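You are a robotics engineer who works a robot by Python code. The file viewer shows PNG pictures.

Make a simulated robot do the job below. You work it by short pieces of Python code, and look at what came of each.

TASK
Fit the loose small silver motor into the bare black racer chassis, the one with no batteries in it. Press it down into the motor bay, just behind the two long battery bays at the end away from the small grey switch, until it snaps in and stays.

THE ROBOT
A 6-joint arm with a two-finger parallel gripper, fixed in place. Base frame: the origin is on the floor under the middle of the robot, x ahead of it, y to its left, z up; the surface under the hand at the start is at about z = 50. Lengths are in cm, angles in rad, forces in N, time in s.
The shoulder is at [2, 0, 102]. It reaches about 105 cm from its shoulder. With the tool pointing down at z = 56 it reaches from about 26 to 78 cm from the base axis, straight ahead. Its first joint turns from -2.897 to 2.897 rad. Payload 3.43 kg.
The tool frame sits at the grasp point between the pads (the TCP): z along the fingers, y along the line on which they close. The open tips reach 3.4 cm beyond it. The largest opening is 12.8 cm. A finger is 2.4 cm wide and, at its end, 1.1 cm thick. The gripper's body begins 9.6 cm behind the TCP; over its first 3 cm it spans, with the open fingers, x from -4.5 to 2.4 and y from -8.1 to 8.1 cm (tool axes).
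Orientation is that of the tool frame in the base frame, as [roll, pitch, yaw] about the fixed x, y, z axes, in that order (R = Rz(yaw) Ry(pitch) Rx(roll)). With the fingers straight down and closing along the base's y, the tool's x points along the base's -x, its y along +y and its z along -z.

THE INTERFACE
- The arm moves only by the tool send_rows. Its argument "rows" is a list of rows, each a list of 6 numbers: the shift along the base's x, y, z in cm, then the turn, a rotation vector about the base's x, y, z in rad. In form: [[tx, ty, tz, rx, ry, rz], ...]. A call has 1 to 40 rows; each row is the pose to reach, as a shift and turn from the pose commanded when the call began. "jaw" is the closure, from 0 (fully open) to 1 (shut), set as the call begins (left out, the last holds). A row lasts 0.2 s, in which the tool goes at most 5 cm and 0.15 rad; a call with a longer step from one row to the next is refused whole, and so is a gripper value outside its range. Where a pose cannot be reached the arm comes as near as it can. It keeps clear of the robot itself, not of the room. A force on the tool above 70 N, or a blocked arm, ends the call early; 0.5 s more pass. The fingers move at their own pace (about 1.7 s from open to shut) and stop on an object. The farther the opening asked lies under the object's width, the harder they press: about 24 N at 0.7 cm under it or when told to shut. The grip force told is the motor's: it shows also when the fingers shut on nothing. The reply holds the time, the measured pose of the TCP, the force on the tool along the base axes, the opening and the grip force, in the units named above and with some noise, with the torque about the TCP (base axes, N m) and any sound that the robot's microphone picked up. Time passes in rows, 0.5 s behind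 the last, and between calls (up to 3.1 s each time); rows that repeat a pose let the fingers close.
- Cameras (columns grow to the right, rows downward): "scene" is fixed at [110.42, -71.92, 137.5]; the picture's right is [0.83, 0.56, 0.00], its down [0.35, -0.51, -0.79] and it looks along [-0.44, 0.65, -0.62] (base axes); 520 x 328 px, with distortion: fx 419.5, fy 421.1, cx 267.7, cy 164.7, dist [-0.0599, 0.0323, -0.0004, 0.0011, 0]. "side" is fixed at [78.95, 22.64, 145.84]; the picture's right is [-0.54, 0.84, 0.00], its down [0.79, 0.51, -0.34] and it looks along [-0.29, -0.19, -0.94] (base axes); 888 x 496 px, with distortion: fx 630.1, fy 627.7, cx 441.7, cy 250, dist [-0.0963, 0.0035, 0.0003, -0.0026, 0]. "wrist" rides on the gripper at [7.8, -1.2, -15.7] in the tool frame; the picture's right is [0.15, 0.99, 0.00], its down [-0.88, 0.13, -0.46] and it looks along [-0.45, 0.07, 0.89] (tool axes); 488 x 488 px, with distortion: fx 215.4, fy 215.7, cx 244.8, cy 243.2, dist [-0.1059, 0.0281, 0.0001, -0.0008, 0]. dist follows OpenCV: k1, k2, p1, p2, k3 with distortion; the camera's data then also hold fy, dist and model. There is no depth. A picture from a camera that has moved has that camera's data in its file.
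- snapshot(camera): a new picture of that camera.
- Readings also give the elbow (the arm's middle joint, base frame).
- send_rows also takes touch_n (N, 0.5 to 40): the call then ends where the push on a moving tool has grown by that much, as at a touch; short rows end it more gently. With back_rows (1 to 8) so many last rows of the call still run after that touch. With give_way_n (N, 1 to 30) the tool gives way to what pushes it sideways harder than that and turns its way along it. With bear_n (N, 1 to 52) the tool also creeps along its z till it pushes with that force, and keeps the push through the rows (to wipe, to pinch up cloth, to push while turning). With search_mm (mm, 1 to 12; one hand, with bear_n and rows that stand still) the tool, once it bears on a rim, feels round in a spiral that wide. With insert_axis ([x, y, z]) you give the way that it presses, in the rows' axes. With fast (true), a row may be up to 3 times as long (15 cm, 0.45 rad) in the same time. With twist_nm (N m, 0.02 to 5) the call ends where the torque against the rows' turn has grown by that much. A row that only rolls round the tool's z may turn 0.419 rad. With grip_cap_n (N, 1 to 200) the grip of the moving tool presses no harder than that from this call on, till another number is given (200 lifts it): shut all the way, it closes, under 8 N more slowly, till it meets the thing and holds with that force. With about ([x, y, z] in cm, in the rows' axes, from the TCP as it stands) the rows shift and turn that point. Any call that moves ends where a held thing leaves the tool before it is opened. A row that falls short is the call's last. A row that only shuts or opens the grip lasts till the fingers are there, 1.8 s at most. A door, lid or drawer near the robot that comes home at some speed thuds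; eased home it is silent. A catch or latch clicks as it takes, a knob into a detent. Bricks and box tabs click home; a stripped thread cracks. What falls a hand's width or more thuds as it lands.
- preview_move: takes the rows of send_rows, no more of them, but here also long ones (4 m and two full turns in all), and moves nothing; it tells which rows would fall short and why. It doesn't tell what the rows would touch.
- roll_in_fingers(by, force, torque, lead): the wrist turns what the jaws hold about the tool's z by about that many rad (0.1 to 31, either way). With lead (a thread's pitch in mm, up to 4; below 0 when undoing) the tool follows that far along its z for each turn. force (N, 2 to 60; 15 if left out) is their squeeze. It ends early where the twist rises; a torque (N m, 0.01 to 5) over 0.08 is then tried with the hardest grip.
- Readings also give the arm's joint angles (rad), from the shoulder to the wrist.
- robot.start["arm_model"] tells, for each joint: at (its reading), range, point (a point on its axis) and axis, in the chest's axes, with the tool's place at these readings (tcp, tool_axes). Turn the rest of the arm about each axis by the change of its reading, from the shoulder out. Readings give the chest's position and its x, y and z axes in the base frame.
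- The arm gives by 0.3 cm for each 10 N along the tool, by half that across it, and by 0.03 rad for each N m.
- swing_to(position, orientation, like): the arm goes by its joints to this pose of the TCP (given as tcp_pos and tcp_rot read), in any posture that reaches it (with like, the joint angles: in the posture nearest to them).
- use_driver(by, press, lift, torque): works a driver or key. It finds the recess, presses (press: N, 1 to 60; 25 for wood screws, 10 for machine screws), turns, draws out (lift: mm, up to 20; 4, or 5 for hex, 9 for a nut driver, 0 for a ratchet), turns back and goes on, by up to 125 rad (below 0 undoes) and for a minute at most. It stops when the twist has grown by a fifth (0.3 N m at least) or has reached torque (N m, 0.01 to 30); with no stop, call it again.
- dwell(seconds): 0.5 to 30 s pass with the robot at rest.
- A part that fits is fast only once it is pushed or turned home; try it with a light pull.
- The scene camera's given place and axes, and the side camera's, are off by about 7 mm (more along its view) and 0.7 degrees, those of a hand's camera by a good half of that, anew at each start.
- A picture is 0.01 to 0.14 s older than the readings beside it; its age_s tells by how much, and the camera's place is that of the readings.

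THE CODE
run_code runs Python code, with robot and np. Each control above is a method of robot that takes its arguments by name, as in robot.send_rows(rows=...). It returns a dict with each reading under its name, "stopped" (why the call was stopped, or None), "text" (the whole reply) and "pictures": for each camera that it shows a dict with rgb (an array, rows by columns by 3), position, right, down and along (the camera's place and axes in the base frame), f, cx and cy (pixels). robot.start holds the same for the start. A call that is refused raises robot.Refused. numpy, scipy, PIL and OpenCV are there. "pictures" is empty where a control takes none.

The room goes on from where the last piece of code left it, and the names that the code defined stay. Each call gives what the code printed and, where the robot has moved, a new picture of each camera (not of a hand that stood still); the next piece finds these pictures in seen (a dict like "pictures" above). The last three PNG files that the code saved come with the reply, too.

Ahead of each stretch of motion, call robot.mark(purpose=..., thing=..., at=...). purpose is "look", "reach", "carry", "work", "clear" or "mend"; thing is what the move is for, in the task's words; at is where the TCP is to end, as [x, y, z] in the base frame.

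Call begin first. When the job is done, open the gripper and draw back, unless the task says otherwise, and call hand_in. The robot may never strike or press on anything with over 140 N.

Request:
begin()

```text
The code runs in /workdir/runs/start0.
time: 0.0
tcp_pos: [41.97, 32.06, 75.76]
tcp_rot: [3.14, -0.001, 3.141]
contact_force: [0.1, 1.3, -0.5]
ft_torque: [0.02, -0.01, 0.04]
gripper_width: 12.8
grip_force: 0.1
joint angles: [-0.675, 0.606, 0.0, 1.96, 0.0, 0.578, 0.675]
elbow: [22.42, 16.14, 132.55]
chest position: [0.04, -0.1, 101.86]
chest axes: [[1.0, 0.0, -0.0003], [0.0, 1.0, -0.0001], [0.0003, 0.0001, 1.0]]
at 0 s; pictures: scene, wrist, side
```

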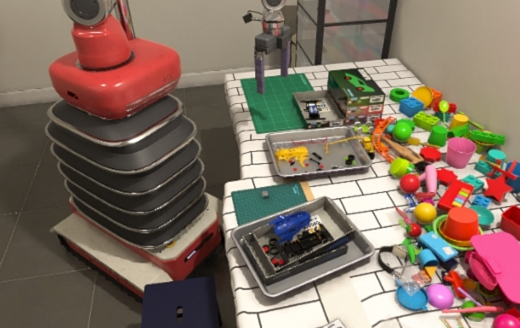

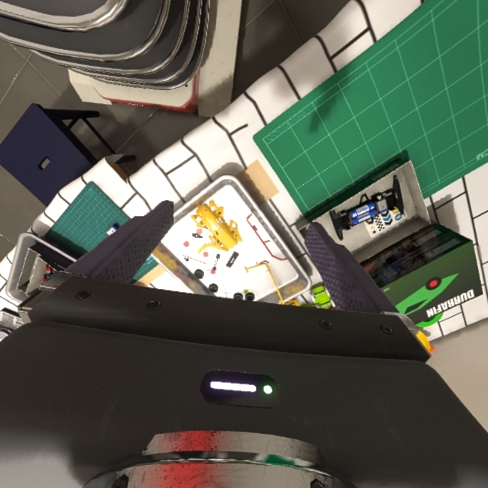

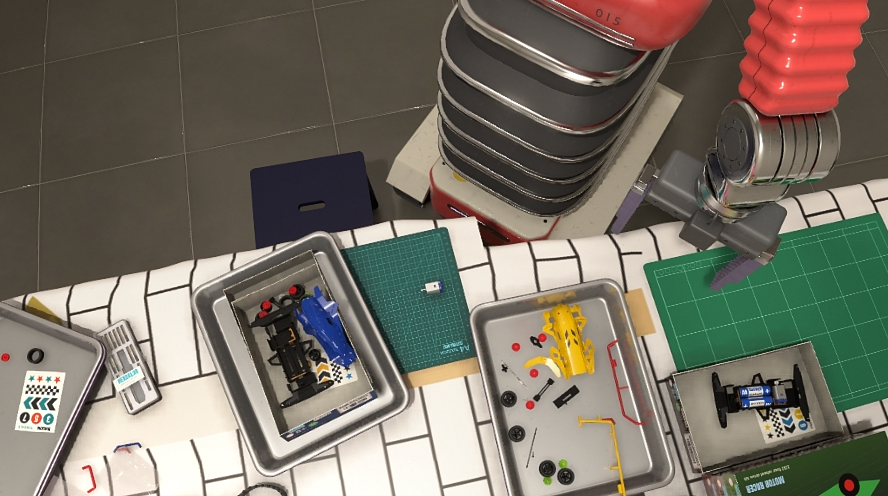

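```python
import cv2, json
from PIL import Image
S=robot.start
print({k:(v if k not in('pictures',) else None) for k,v in S.items()})
for c,p in S['pictures'].items():
    print(c,{k:v for k,v in p.items() if k!='rgb'})
def crop(p,x0,y0,x1,y1,s,name):
    im=Image.fromarray(p['rgb'][y0:y1,x0:x1]).resize(((x1-x0)*s,(y1-y0)*s),Image.BICUBIC); im.save(name)
P=S['pictures']
crop(P['side'],200,230,460,450,4,'a.png')
crop(P['scene'],220,170,380,300,6,'b.png')
crop(P['side'],410,265,460,310,16,'c.png')
```

```text
{'stopped': None, 'text': 'time: 0.0\ntcp_pos: [41.97, 32.06, 75.76]\ntcp_rot: [3.14, -0.001, 3.141]\ncontact_force: [0.1, 1.3, -0.5]\nft_torque: [0.02, -0.01, 0.04]\ngripper_width: 12.8\ngrip_force: 0.1\njoint angles: [-0.675, 0.606, 0.0, 1.96, 0.0, 0.578, 0.675]\nelbow: [22.42, 16.14, 132.55]\nchest position: [0.04, -0.1, 101.86]\nchest axes: [[1.0, 0.0, -0.0003], [0.0, 1.0, -0.0001], [0.0003, 0.0001, 1.0]]', 'time': 0.0, 'tcp_pos': [41.97, 32.06, 75.76], 'tcp_rot': [3.14, -0.001, 3.141], 'contact_force': [0.1, 1.3, -0.5], 'ft_torque': [0.02, -0.01, 0.04], 'gripper_width': 12.8, 'grip_force': 0.1, 'joint angles': [-0.675, 0.606, 0.0, 1.96, 0.0, 0.578, 0.675], 'elbow': [22.42, 16.14, 132.55], 'chest position': [0.04, -0.1, 101.86], 'chest axes': [[1.0, 0.0, -0.0003], [0.0, 1.0, -0.0001], [0.0003, 0.0001, 1.0]], 'pictures': None, 'arm_model': {'at': [-0.67597, 0.60528, 0.0, 1.95948, 0.0007, 0.57683, 0.67527], 'range': [[-2.86234, 2.86234], [-1.46608, 2.05949], [0.0, 0.0], [0.03491, 2.56563], [-2.86234, 2.86234], [-2.00713, 2.00713], [-3.00197, 3.00197]], 'point': [[1.97, 0.0, -17.35], [1.97, -0.01, 0.15], [7.27, 4.25, 9.98], [22.21, 16.23, 30.64], [30.3, 22.72, 22.06], [41.93, 32.04, -0.83], [41.93, 32.04, -7.83]], 'axis': [[0.0003, 0.0001, -1.0], [-0.6256, 0.7801, -0.0002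], [0.0, 0.0, 0.0], [-0.6256, 0.7801, -0.0002], [0.4258, 0.3413, -0.838], [-0.6252, 0.7804, 0.0002], [0.0001, 0.0003, -1.0]], 'slides': [False, False, False, False, False, False, False], 'tcp': [41.93, 32.05, -25.93], 'tool_axes': [[-1.0, -0.0002, -0.0001], [-0.0002, 1.0, 0.0003], [0.0001, 0.0003, -1.0]]}}
scene {'position': array([110.42, -71.92, 137.5 ]), 'right': array([0.83  , 0.5578, 0.    ]), 'down': array([ 0.3451, -0.5135, -0.7857]), 'along': array([-0.4382,  0.6521, -0.6186]), 'f': 419.5, 'cx': 267.7, 'cy': 164.7, 'fy': 421.1, 'dist': array([-0.0599,  0.0323, -0.0004,  0.0011,  0.    ]), 'model': 'radial', 'age_s': 0.031}
wrist {'position': array([34.08, 30.95, 91.45]), 'right': array([-0.1475,  0.9891,  0.0012]), 'down': array([0.8812, 0.1309, 0.4543]), 'along': array([ 0.4491,  0.0681, -0.8908]), 'f': 215.4, 'cx': 244.8, 'cy': 243.2, 'fy': 215.7, 'dist': array([-1.059e-01,  2.810e-02,  1.000e-04, -8.000e-04,  0.000e+00]), 'model': 'radial', 'age_s': 0.034}
side {'position': array([ 78.95,  22.64, 145.84]), 'right': array([-0.5449,  0.8385,  0.    ]), 'down': array([ 0.7884,  0.5124, -0.3403]), 'along': array([-0.2854, -0.1855, -0.9403]), 'f': 630.1, 'cx': 441.7, 'cy': 250.0, 'fy': 627.7, 'dist': array([-0.0963,  0.0035,  0.0003, -0.0026,  0.    ]), 'model': 'radial', 'age_s': 0.03}
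at 0 s; pictures: a.png, b.png, c.png
```

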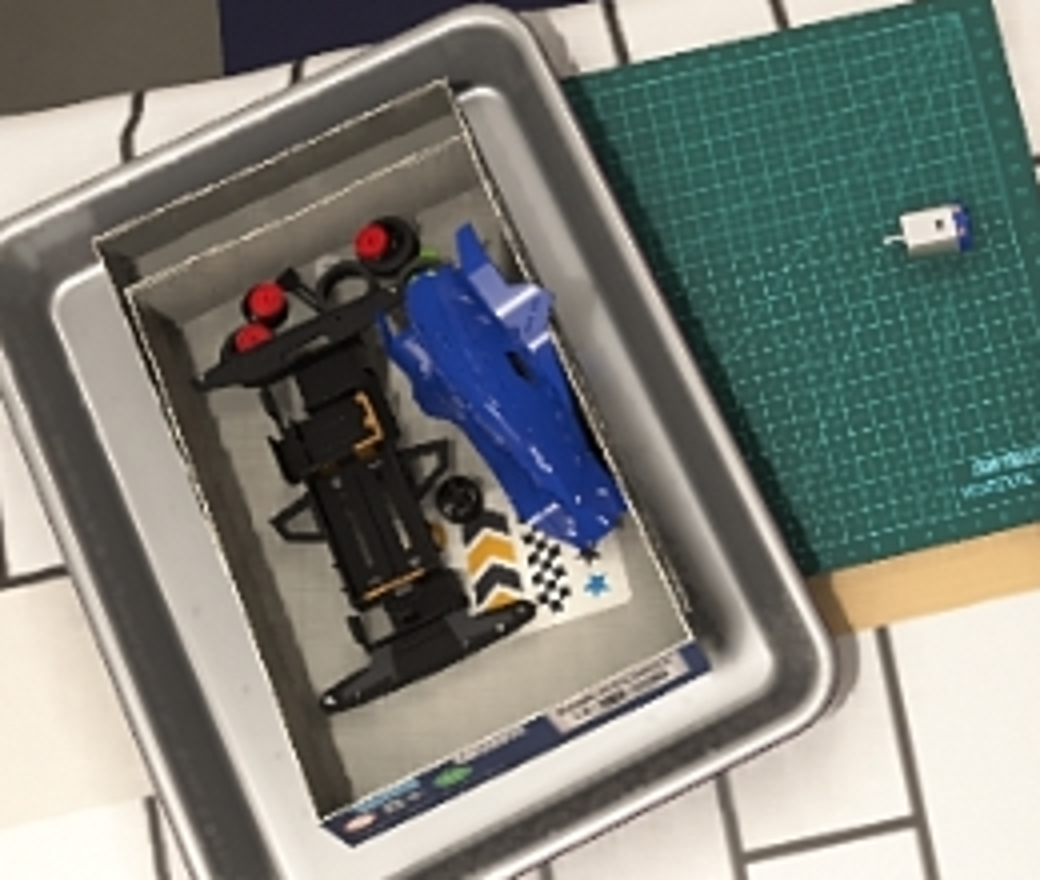

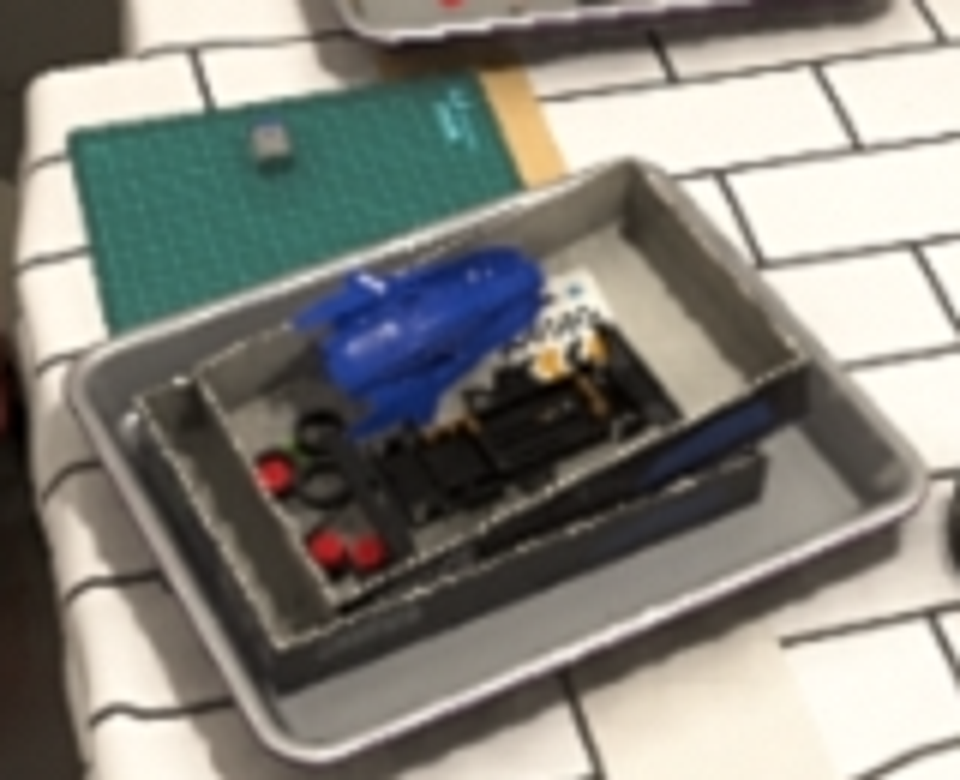

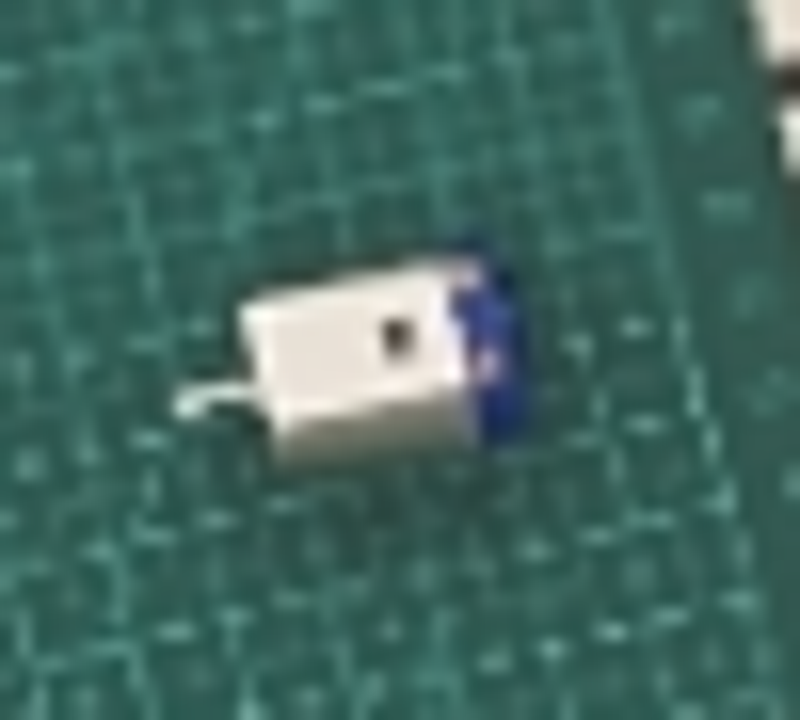

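```python
from scipy.spatial.transform import Rotation as Rot
def K(p): return np.array([[p['f'],0,p['cx']],[0,p.get('fy',p['f']),p['cy']],[0,0,1.]])
def RC(p): return np.array([p['right'],p['down'],p['along']],float)
def ray(p,uv):
    n=cv2.undistortPointsIter(np.array([[uv]],float),K(p),np.array(p['dist'],float),None,None,(3,100,1e-9))[0,0]
    d=RC(p).T@np.array([n[0],n[1],1]); return np.array(p['position'],float),d/np.linalg.norm(d)
def onz(p,uv,z):
    o,d=ray(p,uv); return o+d*(z-o[2])/d[2]
def proj(p,X):
    X=np.atleast_2d(np.array(X,float)); Xc=(X-p['position'])@RC(p).T
    return cv2.projectPoints(Xc,np.zeros(3),np.zeros(3),K(p),np.array(p['dist'],float))[0][:,0]
def tri(obs):
    A=np.zeros((3,3));b=np.zeros(3);rs=[]
    for p,uv in obs:
        o,d=ray(p,uv);M=np.eye(3)-np.outer(d,d);A+=M;b+=M@o;rs.append((o,M))
    X=np.linalg.solve(A,b); return X,[round(float(np.linalg.norm(M@(X-o))),2) for o,M in rs]
def avg(cam,n=8):
    ims=[];pos=[]
    for i in range(n):
        r=robot.snapshot(camera=cam); p=r['pictures'][cam]; ims.append(p['rgb'].astype(float)); pos.append([p['position'],p['right'],p['down'],p['along']])
    p=dict(p); p['rgbf']=np.mean(ims,0); p['rgb']=np.clip(p['rgbf']+.5,0,255).astype(np.uint8)
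    m=np.mean(pos,0); p['position']=m[0]; U,_,Vt=np.linalg.svd(m[1:]); R=U@Vt; p['right'],p['down'],p['along']=R
    return p
def crop(p,x0,y0,x1,y1,s,name,g=1.0,pts=None,grid=10):
    a=p.get('rgbf',p['rgb']).astype(np.float32)[y0:y1,x0:x1]
    a=255*(a/255)**g
    a=cv2.resize(a,None,fx=s,fy=s,interpolation=cv2.INTER_CUBIC); a=np.clip(a,0,255).astype(np.uint8).copy()
    if grid:
        for x in range((x0//grid+1)*grid,x1,grid):
            X=int((x-x0+.5)*s); cv2.line(a,(X,0),(X,8),(255,255,0),1); cv2.putText(a,str(x),(X-12,20),0,.38,(255,255,0),1)
        for y in range((y0//grid+1)*grid,y1,grid):
            Y=int((y-y0+.5)*s); cv2.line(a,(0,Y),(8,Y),(255,255,0),1); cv2.putText(a,str(y),(10,Y+4),0,.38,(255,255,0),1)
    if pts is not None:
        for u,v in pts: cv2.circle(a,(int((u-x0+.5)*s),int((v-y0+.5)*s)),2,(0,255,0),-1)
    Image.fromarray(a).save(name)
np.set_printoptions(precision=3,suppress=True)
side0=avg('side',12);scene0=avg('scene',12);wrist0=avg('wrist',4)
crop(side0,240,280,350,420,8,'a.png',0.55)
crop(scene0,250,200,350,280,10,'b.png',0.55)
crop(side0,700,350,820,450,8,'c.png',0.6)
print(tri([(side0,(432.5,286.5)),(scene0,(264.7,193.5))]))
for n,a,b in [('inner box',(232,301.8),(275.5,270)),('ib',(318.5,262.5),(252,231.5)),('ib',(373,389),(324.5,196.5)),('ib',(280,435),(354,229)),('lid',(223.5,290),(265.5,277)),('lid',(311,249.5),(242,236.5)),('mat',(447,226.5),(231,191.3))]:
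    print(n,tri([(side0,a),(scene0,b)]))
```

```text
(array([56.491,  6.271, 51.711]), [0.25, 0.25])
inner box (array([ 75.751, -17.432,  54.089]), [0.3, 0.3])
ib (array([ 63.463, -10.177,  53.915]), [0.34, 0.34])
ib (array([74.964,  8.671, 58.097]), [0.37, 0.37])
ib (array([87.064,  1.748, 58.28 ]), [0.43, 0.43])
lid (array([ 74.813, -20.092,  53.467]), [0.11, 0.11])
lid (array([ 62.144, -12.714,  53.375]), [0.19, 0.19])
mat (array([46.38 ,  2.432, 50.443]), [0.29, 0.29])
at 0 s; pictures: a.png, b.png, c.png
```

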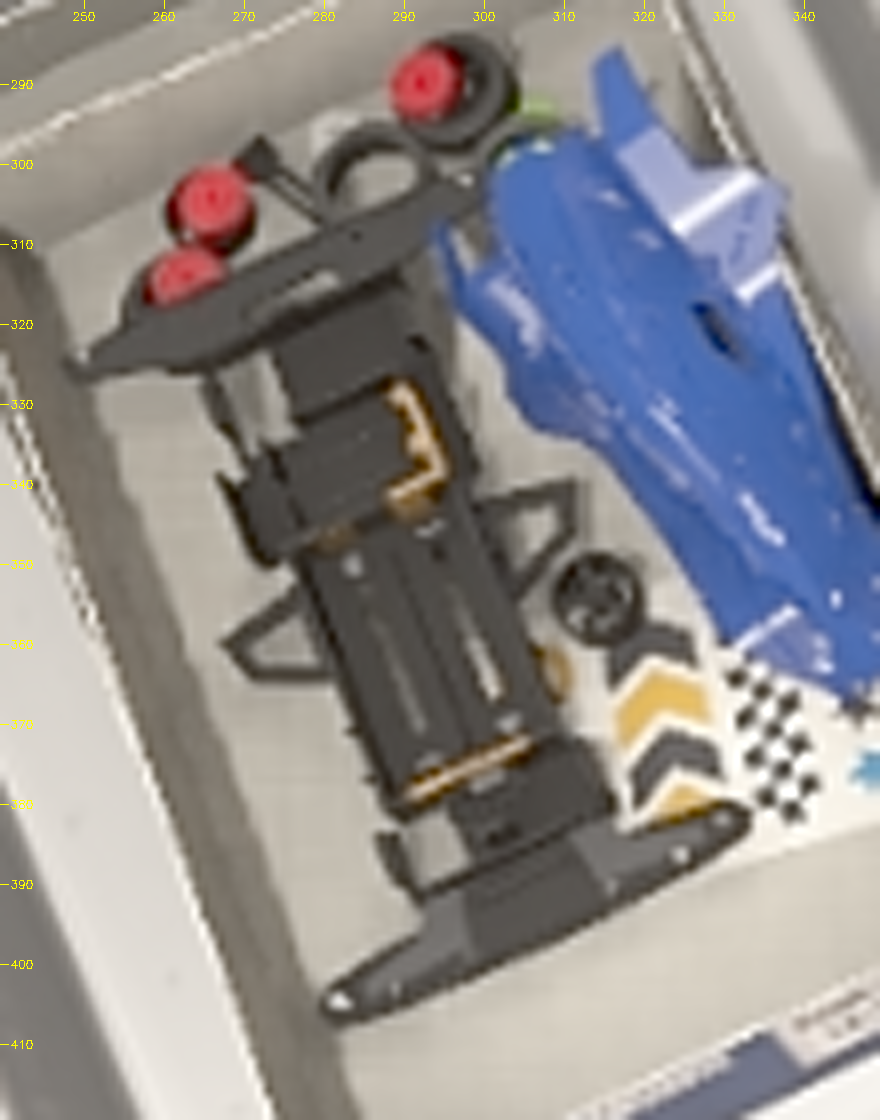

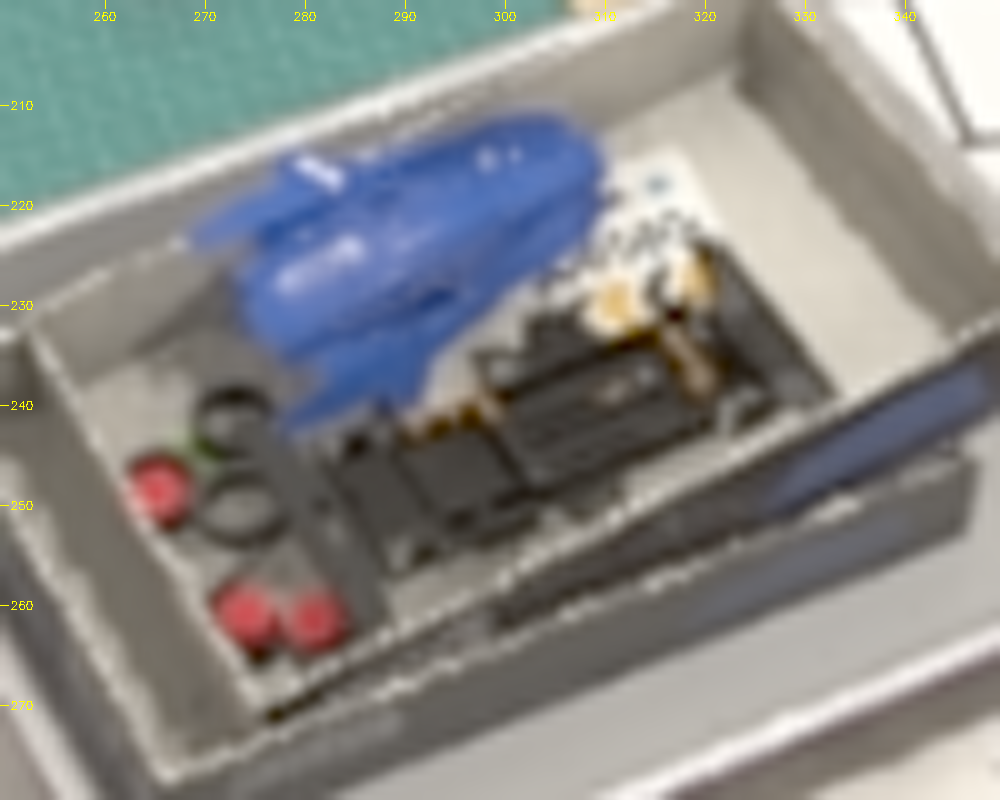

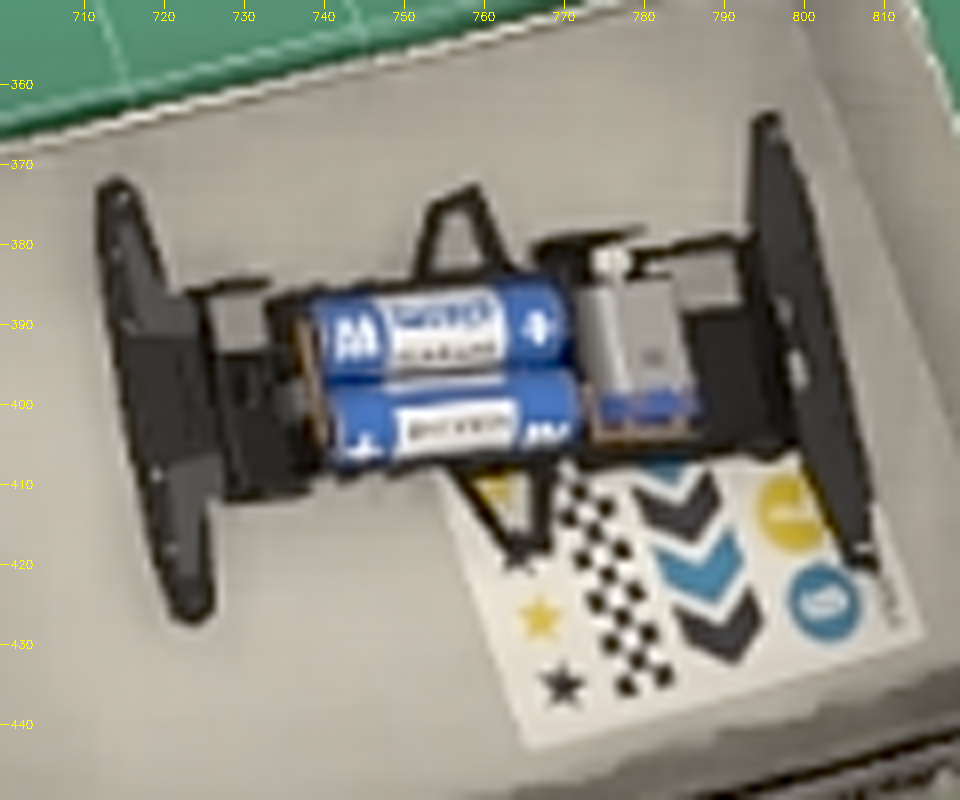

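```python
crop(side0,412,272,452,302,24,'a.png',1.0,grid=5)
crop(wrist0,40,170,400,330,3,'b.png',0.7,grid=20)
crop(scene0,240,0,310,110,8,'c.png',0.7)
for n,uv,z in [('shaft tip',(421.3,289.7),51.0),('tl',(425,283.5),51.7),('bl',(426.8,291),51.7),('tr',(438,281),51.7),('br',(439,288.5),51.7)]:
    print(n,onz(side0,uv,z))
for n,a,b in [('front R tip',(331,382),(319.5,224.3)),('copper front R',(305,372.5),(316,232.5)),('copper front L',(291,379),(320.5,238.5)),('cu rear',(289.5,328.5),(290.5,243)),('cu corner',(294,338),(297,240.5)),('red1',(292.5,290),(265.5,248.5)),('red2',(266,304.5),(274,261)),('star',(349,375.5),(315,218))]:
    print(n,tri([(side0,a),(scene0,b)]))
```

```text
shaft tip [57.469  4.872 51.   ]
tl [56.473  4.928 51.7  ]
bl [57.337  5.836 51.7  ]
tr [55.026  6.403 51.7  ]
br [55.966  7.203 51.7  ]
front R tip (array([77.241,  2.293, 53.834]), [0.34, 0.34])
copper front R (array([78.207, -1.516, 54.58 ]), [0.32, 0.32])
copper front L (array([80.131, -2.658, 54.494]), [0.36, 0.36])
cu rear (array([74.143, -7.689, 53.684]), [0.26, 0.26])
cu corner (array([75.053, -6.15 , 53.837]), [0.39, 0.39])
red1 (array([ 68.903, -11.621,  51.917]), [0.25, 0.25])
red2 (array([ 72.995, -13.727,  51.762]), [0.23, 0.23])
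star (array([75.001,  3.887, 53.656]), [0.31, 0.31])
at 0 s; pictures: a.png, b.png, c.png
```

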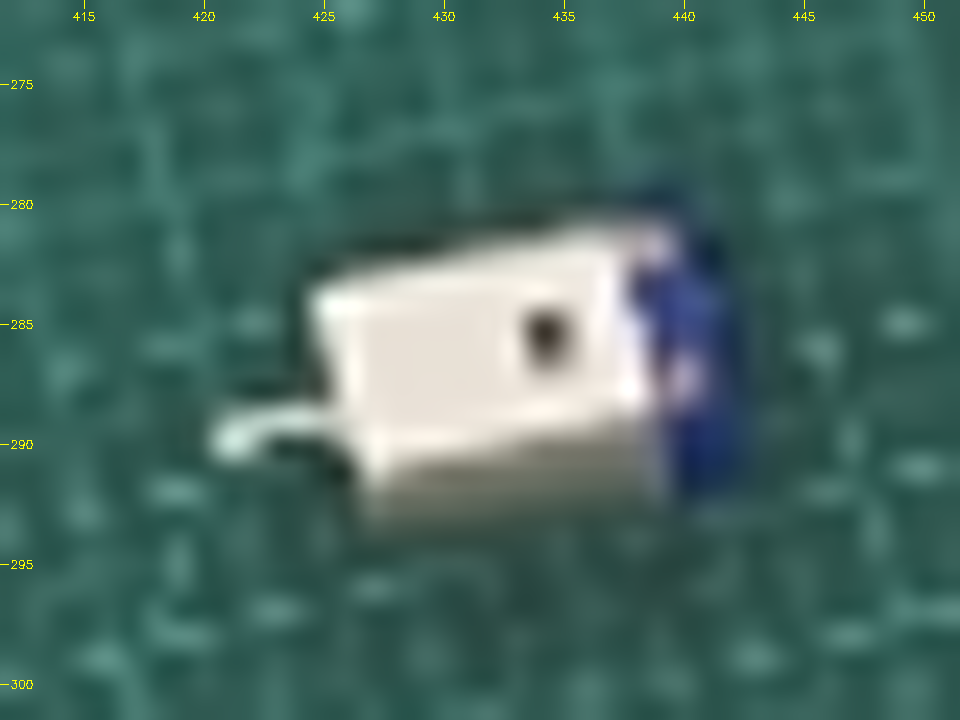

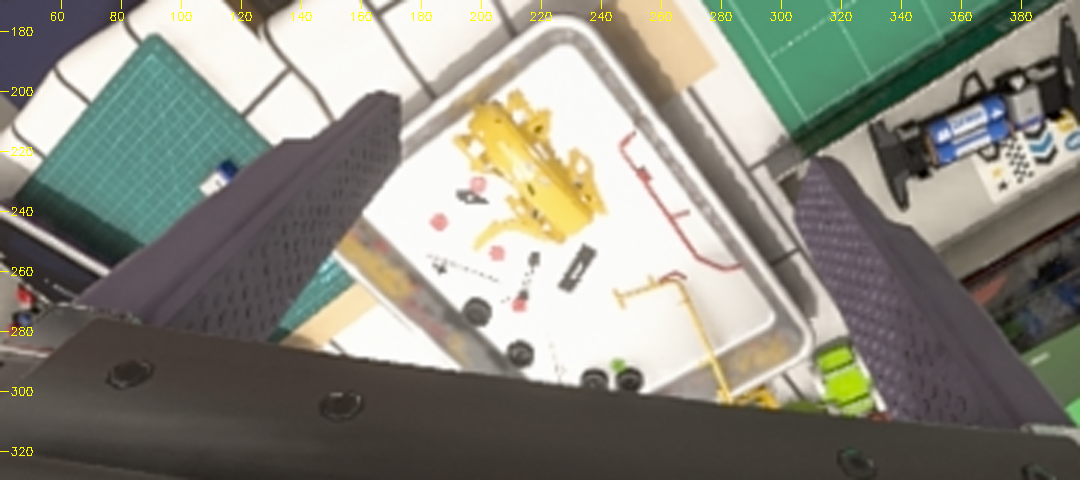

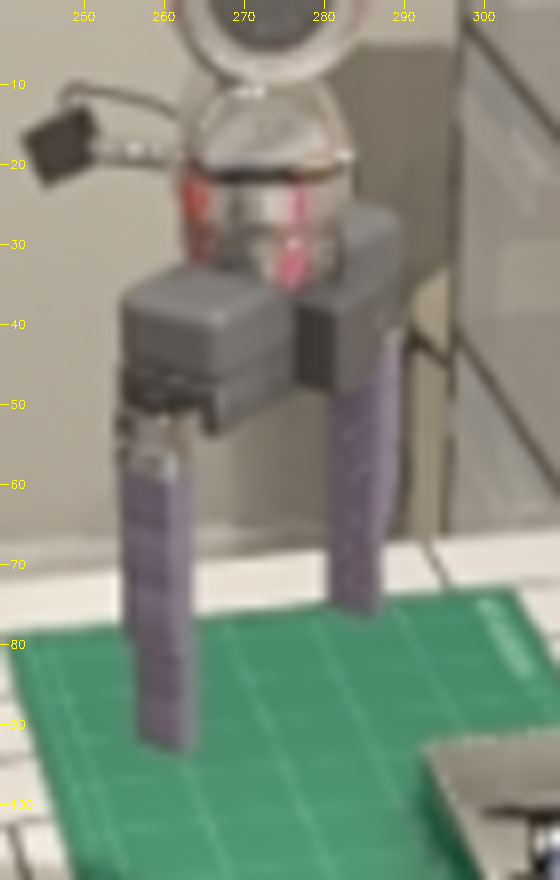

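```python
R0=np.diag([-1.,1,-1])
cmd={'p':np.array([41.97,32.05,75.78]),'R':R0.copy()}
def Rz(d): return Rot.from_euler('z',d,degrees=True).as_matrix()
def Rm(r): return Rot.from_euler('xyz',r['tcp_rot']).as_matrix()
def ease(n): t=np.arange(1,n+1)/n; return t*t*(3-2*t)
def mkrows(p,R=None,n=6,hold=0,lin=False):
    R=cmd['R'] if R is None else R
    d=np.array(p,float)-cmd['p']; w=Rot.from_matrix(R@cmd['R'].T).as_rotvec()
    ss=np.arange(1,n+1)/n if lin else ease(n)
    rows=[list(d*s)+list(w*s) for s in ss]; return rows+[rows[-1]]*hold
def goto(p,R=None,n=6,hold=0,lin=False,**kw):
    rows=mkrows(p,R,n,hold,lin); r=robot.send_rows(rows=[[float(x) for x in q] for q in rows],**kw)
    cmd['p']=np.array(p,float)
    if R is not None: cmd['R']=R
    print(r['text']); return r
Rg=Rz(134.8-180)@R0
nrm=np.array([-0.096,-0.16,0.982]); nrm/=np.linalg.norm(nrm)
xa=np.array([np.cos(np.radians(149)),np.sin(np.radians(149)),0]); xa-=nrm*(xa@nrm); xa/=np.linalg.norm(xa)
Rp=np.array([xa,np.cross(-nrm,xa),-nrm]).T
bay=np.array([75.7,-7.5,53.0])
for h in (3.4,8,12):
    print(robot.preview_move(rows=mkrows(bay+nrm*h,Rp,10))['text'])
print(robot.preview_move(rows=mkrows([56.0,6.27,59],Rg,12))['text'])
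robot.mark(purpose='reach',thing='small silver motor',at=[56.0,6.27,54.3])
r1=goto([56.0,6.27,59],Rg,12,jaw=0.69)
w1=avg('wrist',10); side1=avg('side',6); scene1=avg('scene',6)
crop(w1,180,130,300,260,8,'a.png',0.8)
```

```text
every row is in reach
every row is in reach
every row is in reach
every row is in reach
time: 3.5
tcp_pos: [56.05, 6.19, 59.17]
tcp_rot: [-3.139, -0.003, 2.351]
contact_force: [0.5, -0.3, 0.3]
ft_torque: [0.0, -0.01, 0.02]
gripper_width: 3.97
grip_force: 0.1
joint angles: [-0.115, 1.0, 0.0, 1.758, 0.002, 0.389, 0.904]
elbow: [37.44, 4.2, 120.27]
joints allow a turn about the tool's z of: [2.094, -3.84]
chest position: [0.06, -0.11, 101.86]
chest axes: [[1.0, 0.0, -0.0004], [0.0, 1.0, 0.0], [0.0004, 0.0, 1.0]]
at 4 s; pictures: scene, wrist, side, a.png
```

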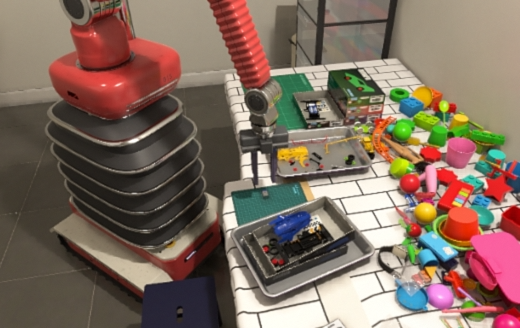

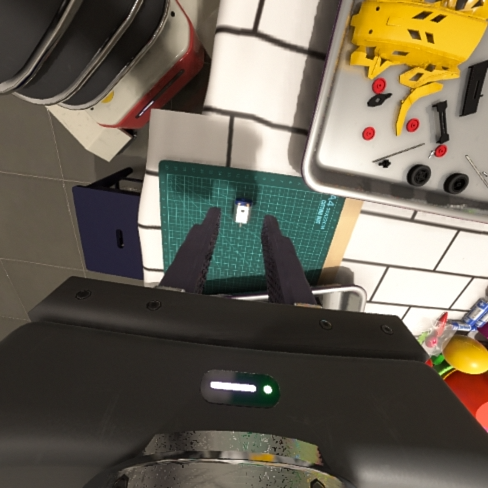

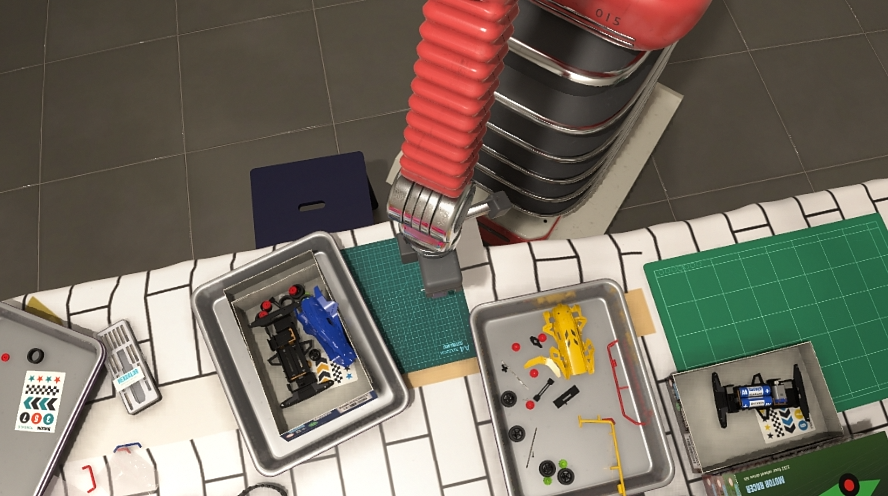

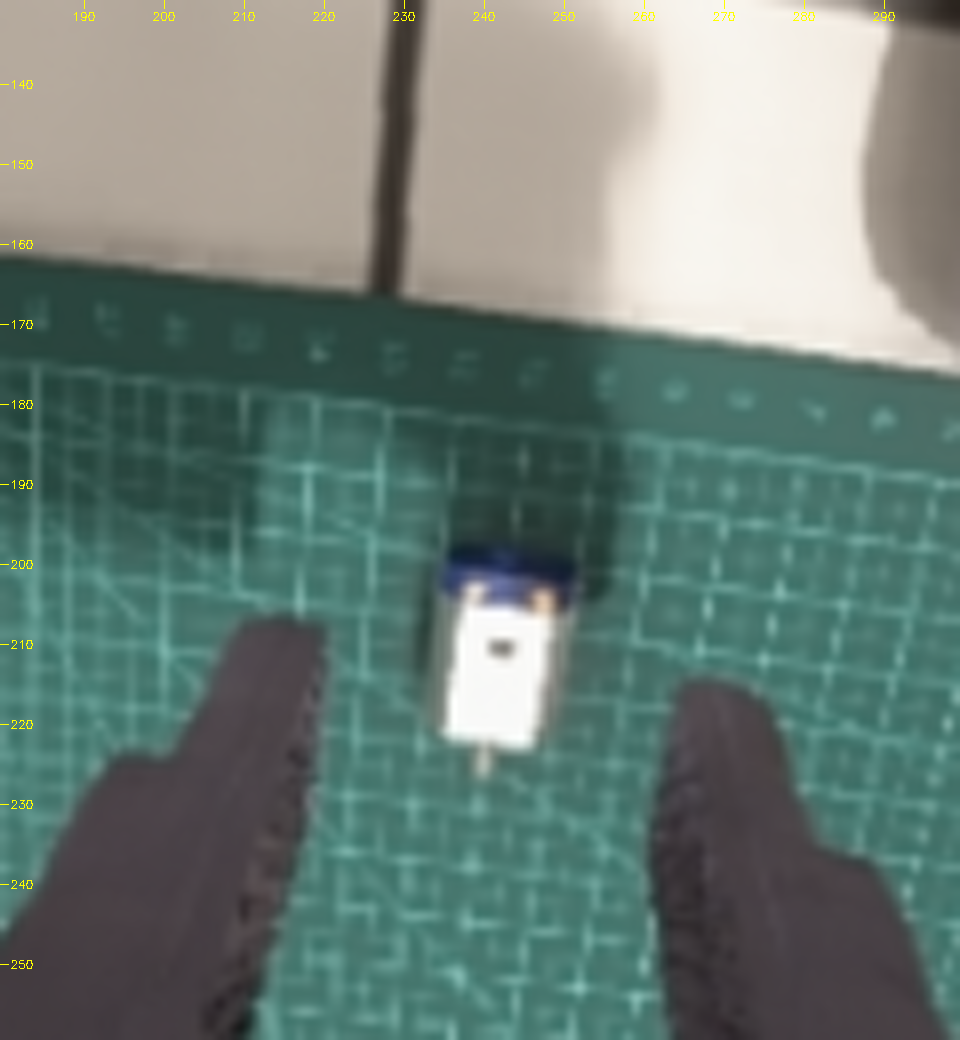

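```python
def readings(n=12):
    rs=[robot.snapshot(camera='scene') for i in range(n)]
    return rs
rr=robot.snapshot(camera='wrist'); print({k:v for k,v in rr.items() if k!='pictures'})
print(w1['position'],RC(w1))
for i in range(3):
    q=robot.snapshot(camera='wrist')['pictures']['wrist']; print(q['position'],q['along'])
# nominal cam in the tool
Rt=Rm(S); print(Rt.T@(S['pictures']['wrist']['position']-S['tcp_pos']), RC(S['pictures']['wrist'])@Rt)
Rt=Rm(r1); print(Rt.T@(r1['pictures']['wrist']['position']-r1['tcp_pos']) if r1['pictures'] else None)
camT=dict(w1); camT['position']=Rm(S).T@(S['pictures']['wrist']['position']-S['tcp_pos']); camT['right'],camT['down'],camT['along']=RC(S['pictures']['wrist'])@Rm(S)
def tips(w): return np.array([[x,s*(w/2+t),3.4] for s in(-1,1) for x in(1.2,-1.2) for t in(0,1.1)])
print(proj(camT,tips(3.97)))
crop(w1,195,190,290,250,11,'a.png',0.55,pts=proj(camT,tips(3.97)),grid=5)
crop(wrist0,140,185,340,255,6,'b.png',0.55,pts=proj(camT,tips(12.8)))
crop(scene1,235,150,300,210,14,'c.png',0.7,pts=proj(scene1,tips(3.97)@Rm(r1).T+r1['tcp_pos']))
```

```text
{'stopped': None, 'text': 'taken', 'taken': ''}
[49.71 10.97 74.94] [[ 0.598  0.802 -0.002]
 [ 0.715 -0.532  0.453]
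 [ 0.362 -0.272 -0.891]]
[49.71 10.97 74.94] [ 0.362 -0.272 -0.891]
[49.71 10.97 74.94] [ 0.362 -0.272 -0.891]
[49.71 10.97 74.94] [ 0.362 -0.272 -0.891]
[  7.905  -1.09  -15.684] [[ 0.148  0.989  0.001]
 [-0.881  0.132 -0.455]
 [-0.45   0.067  0.89 ]]
None
[[224.683 211.984]
 [212.901 210.347]
 [222.047 235.185]
 [210.844 233.676]
 [266.663 217.967]
 [278.056 219.632]
 [262.005 240.591]
 [272.868 242.068]]
at 4 s; pictures: a.png, b.png, c.png
```

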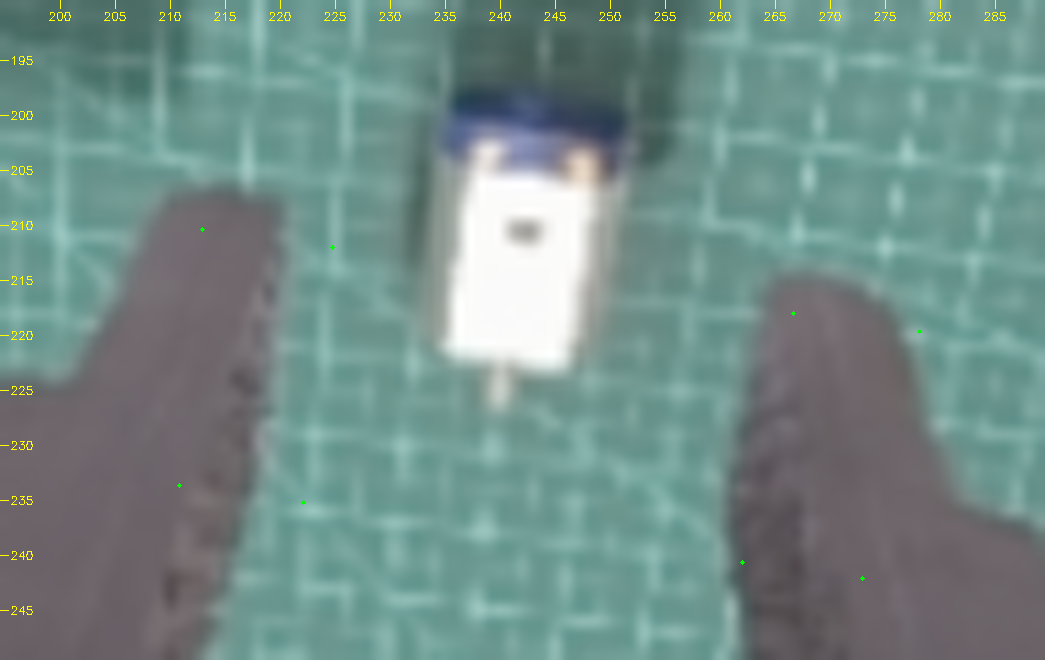

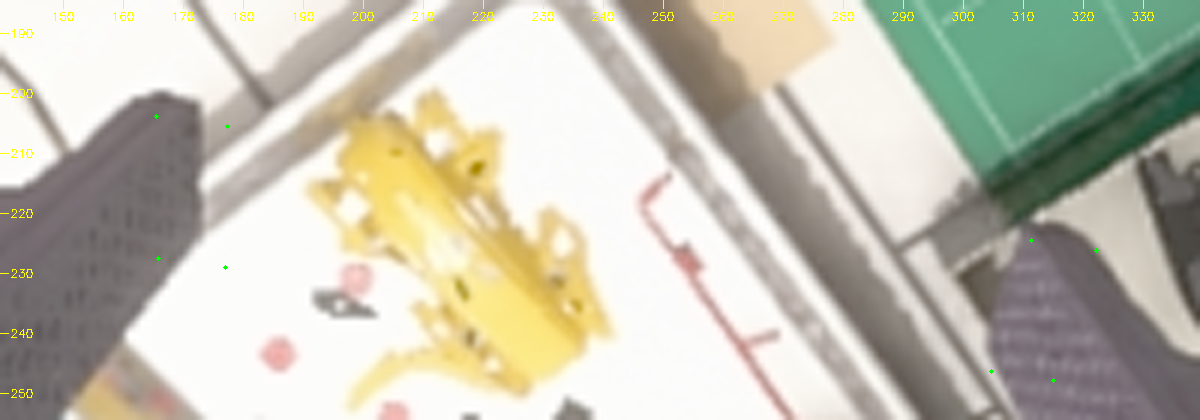

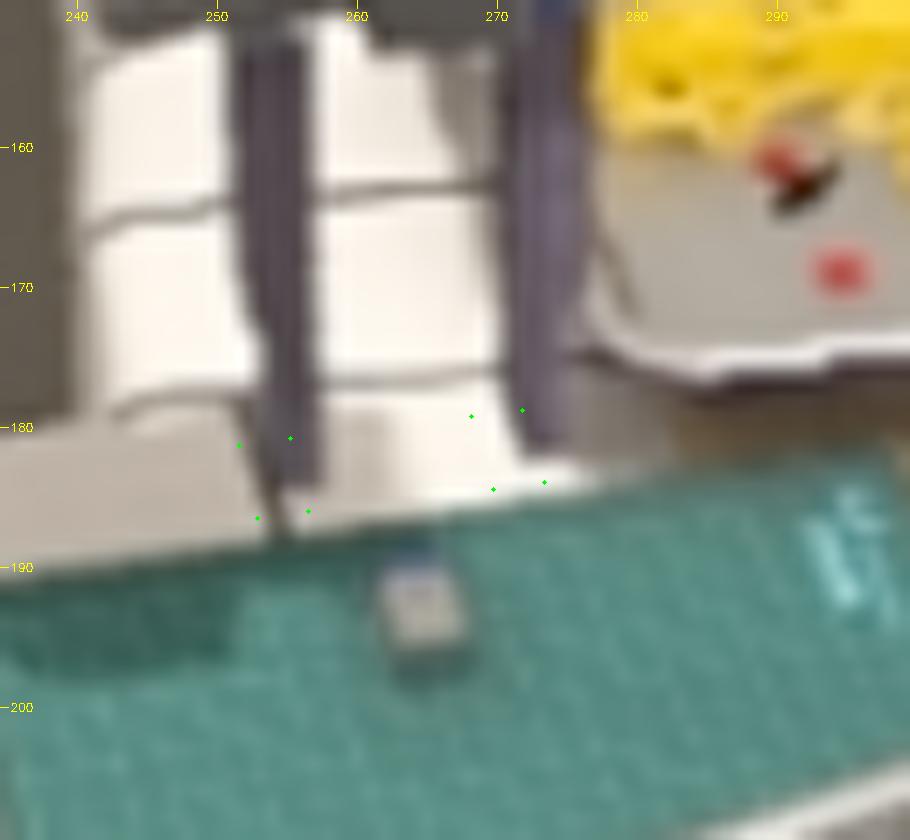

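```python
from scipy.optimize import least_squares
def ortho(p,O,ex,ey,res,nx,ny):
    i,j=np.meshgrid(np.arange(nx),np.arange(ny))
    X=np.array(O)+i[...,None]*res*np.array(ex)+j[...,None]*res*np.array(ey)
    Xc=(X.reshape(-1,3)-p['position'])@RC(p).T
    uv=fproj(p,X.reshape(-1,3)).reshape(ny,nx,2).astype(np.float32)
    bad=((Xc[:,2]<1)|(np.hypot(Xc[:,0],Xc[:,1])/Xc[:,2]>1.7)).reshape(ny,nx); uv[bad]=-10
    return cv2.remap(p.get('rgbf',p['rgb']).astype(np.float32),uv[...,0],uv[...,1],cv2.INTER_CUBIC)
def fproj(p,X):
    Xc=(np.atleast_2d(X)-p['position'])@RC(p).T; x=Xc[:,0]/Xc[:,2]; y=Xc[:,1]/Xc[:,2]
    k1,k2,p1,p2,k3=p['dist']; r2=x*x+y*y; f=1+k1*r2+k2*r2*r2
    return np.c_[p['f']*(x*f+2*p1*x*y+p2*(r2+2*x*x))+p['cx'],p['fy']*(y*f+p1*(r2+2*y*y)+2*p2*x*y)+p['cy']]
O=np.array([20,70,50.2]);ex=np.array([1.,0,0]);ey=np.array([0,-1.,0]);res=0.1
views={'side':side0,'scene':scene0,'w0':wrist0,'w1':w1}
orth={k:ortho(v,O,ex,ey,res,800,1000) for k,v in views.items()}
Image.fromarray(np.clip(np.vstack([np.hstack([orth['side'],orth['scene']]),np.hstack([orth['w0'],orth['w1']])]),0,255).astype(np.uint8)).save('a.png')
```

```text
at 4 s; pictures: a.png
```

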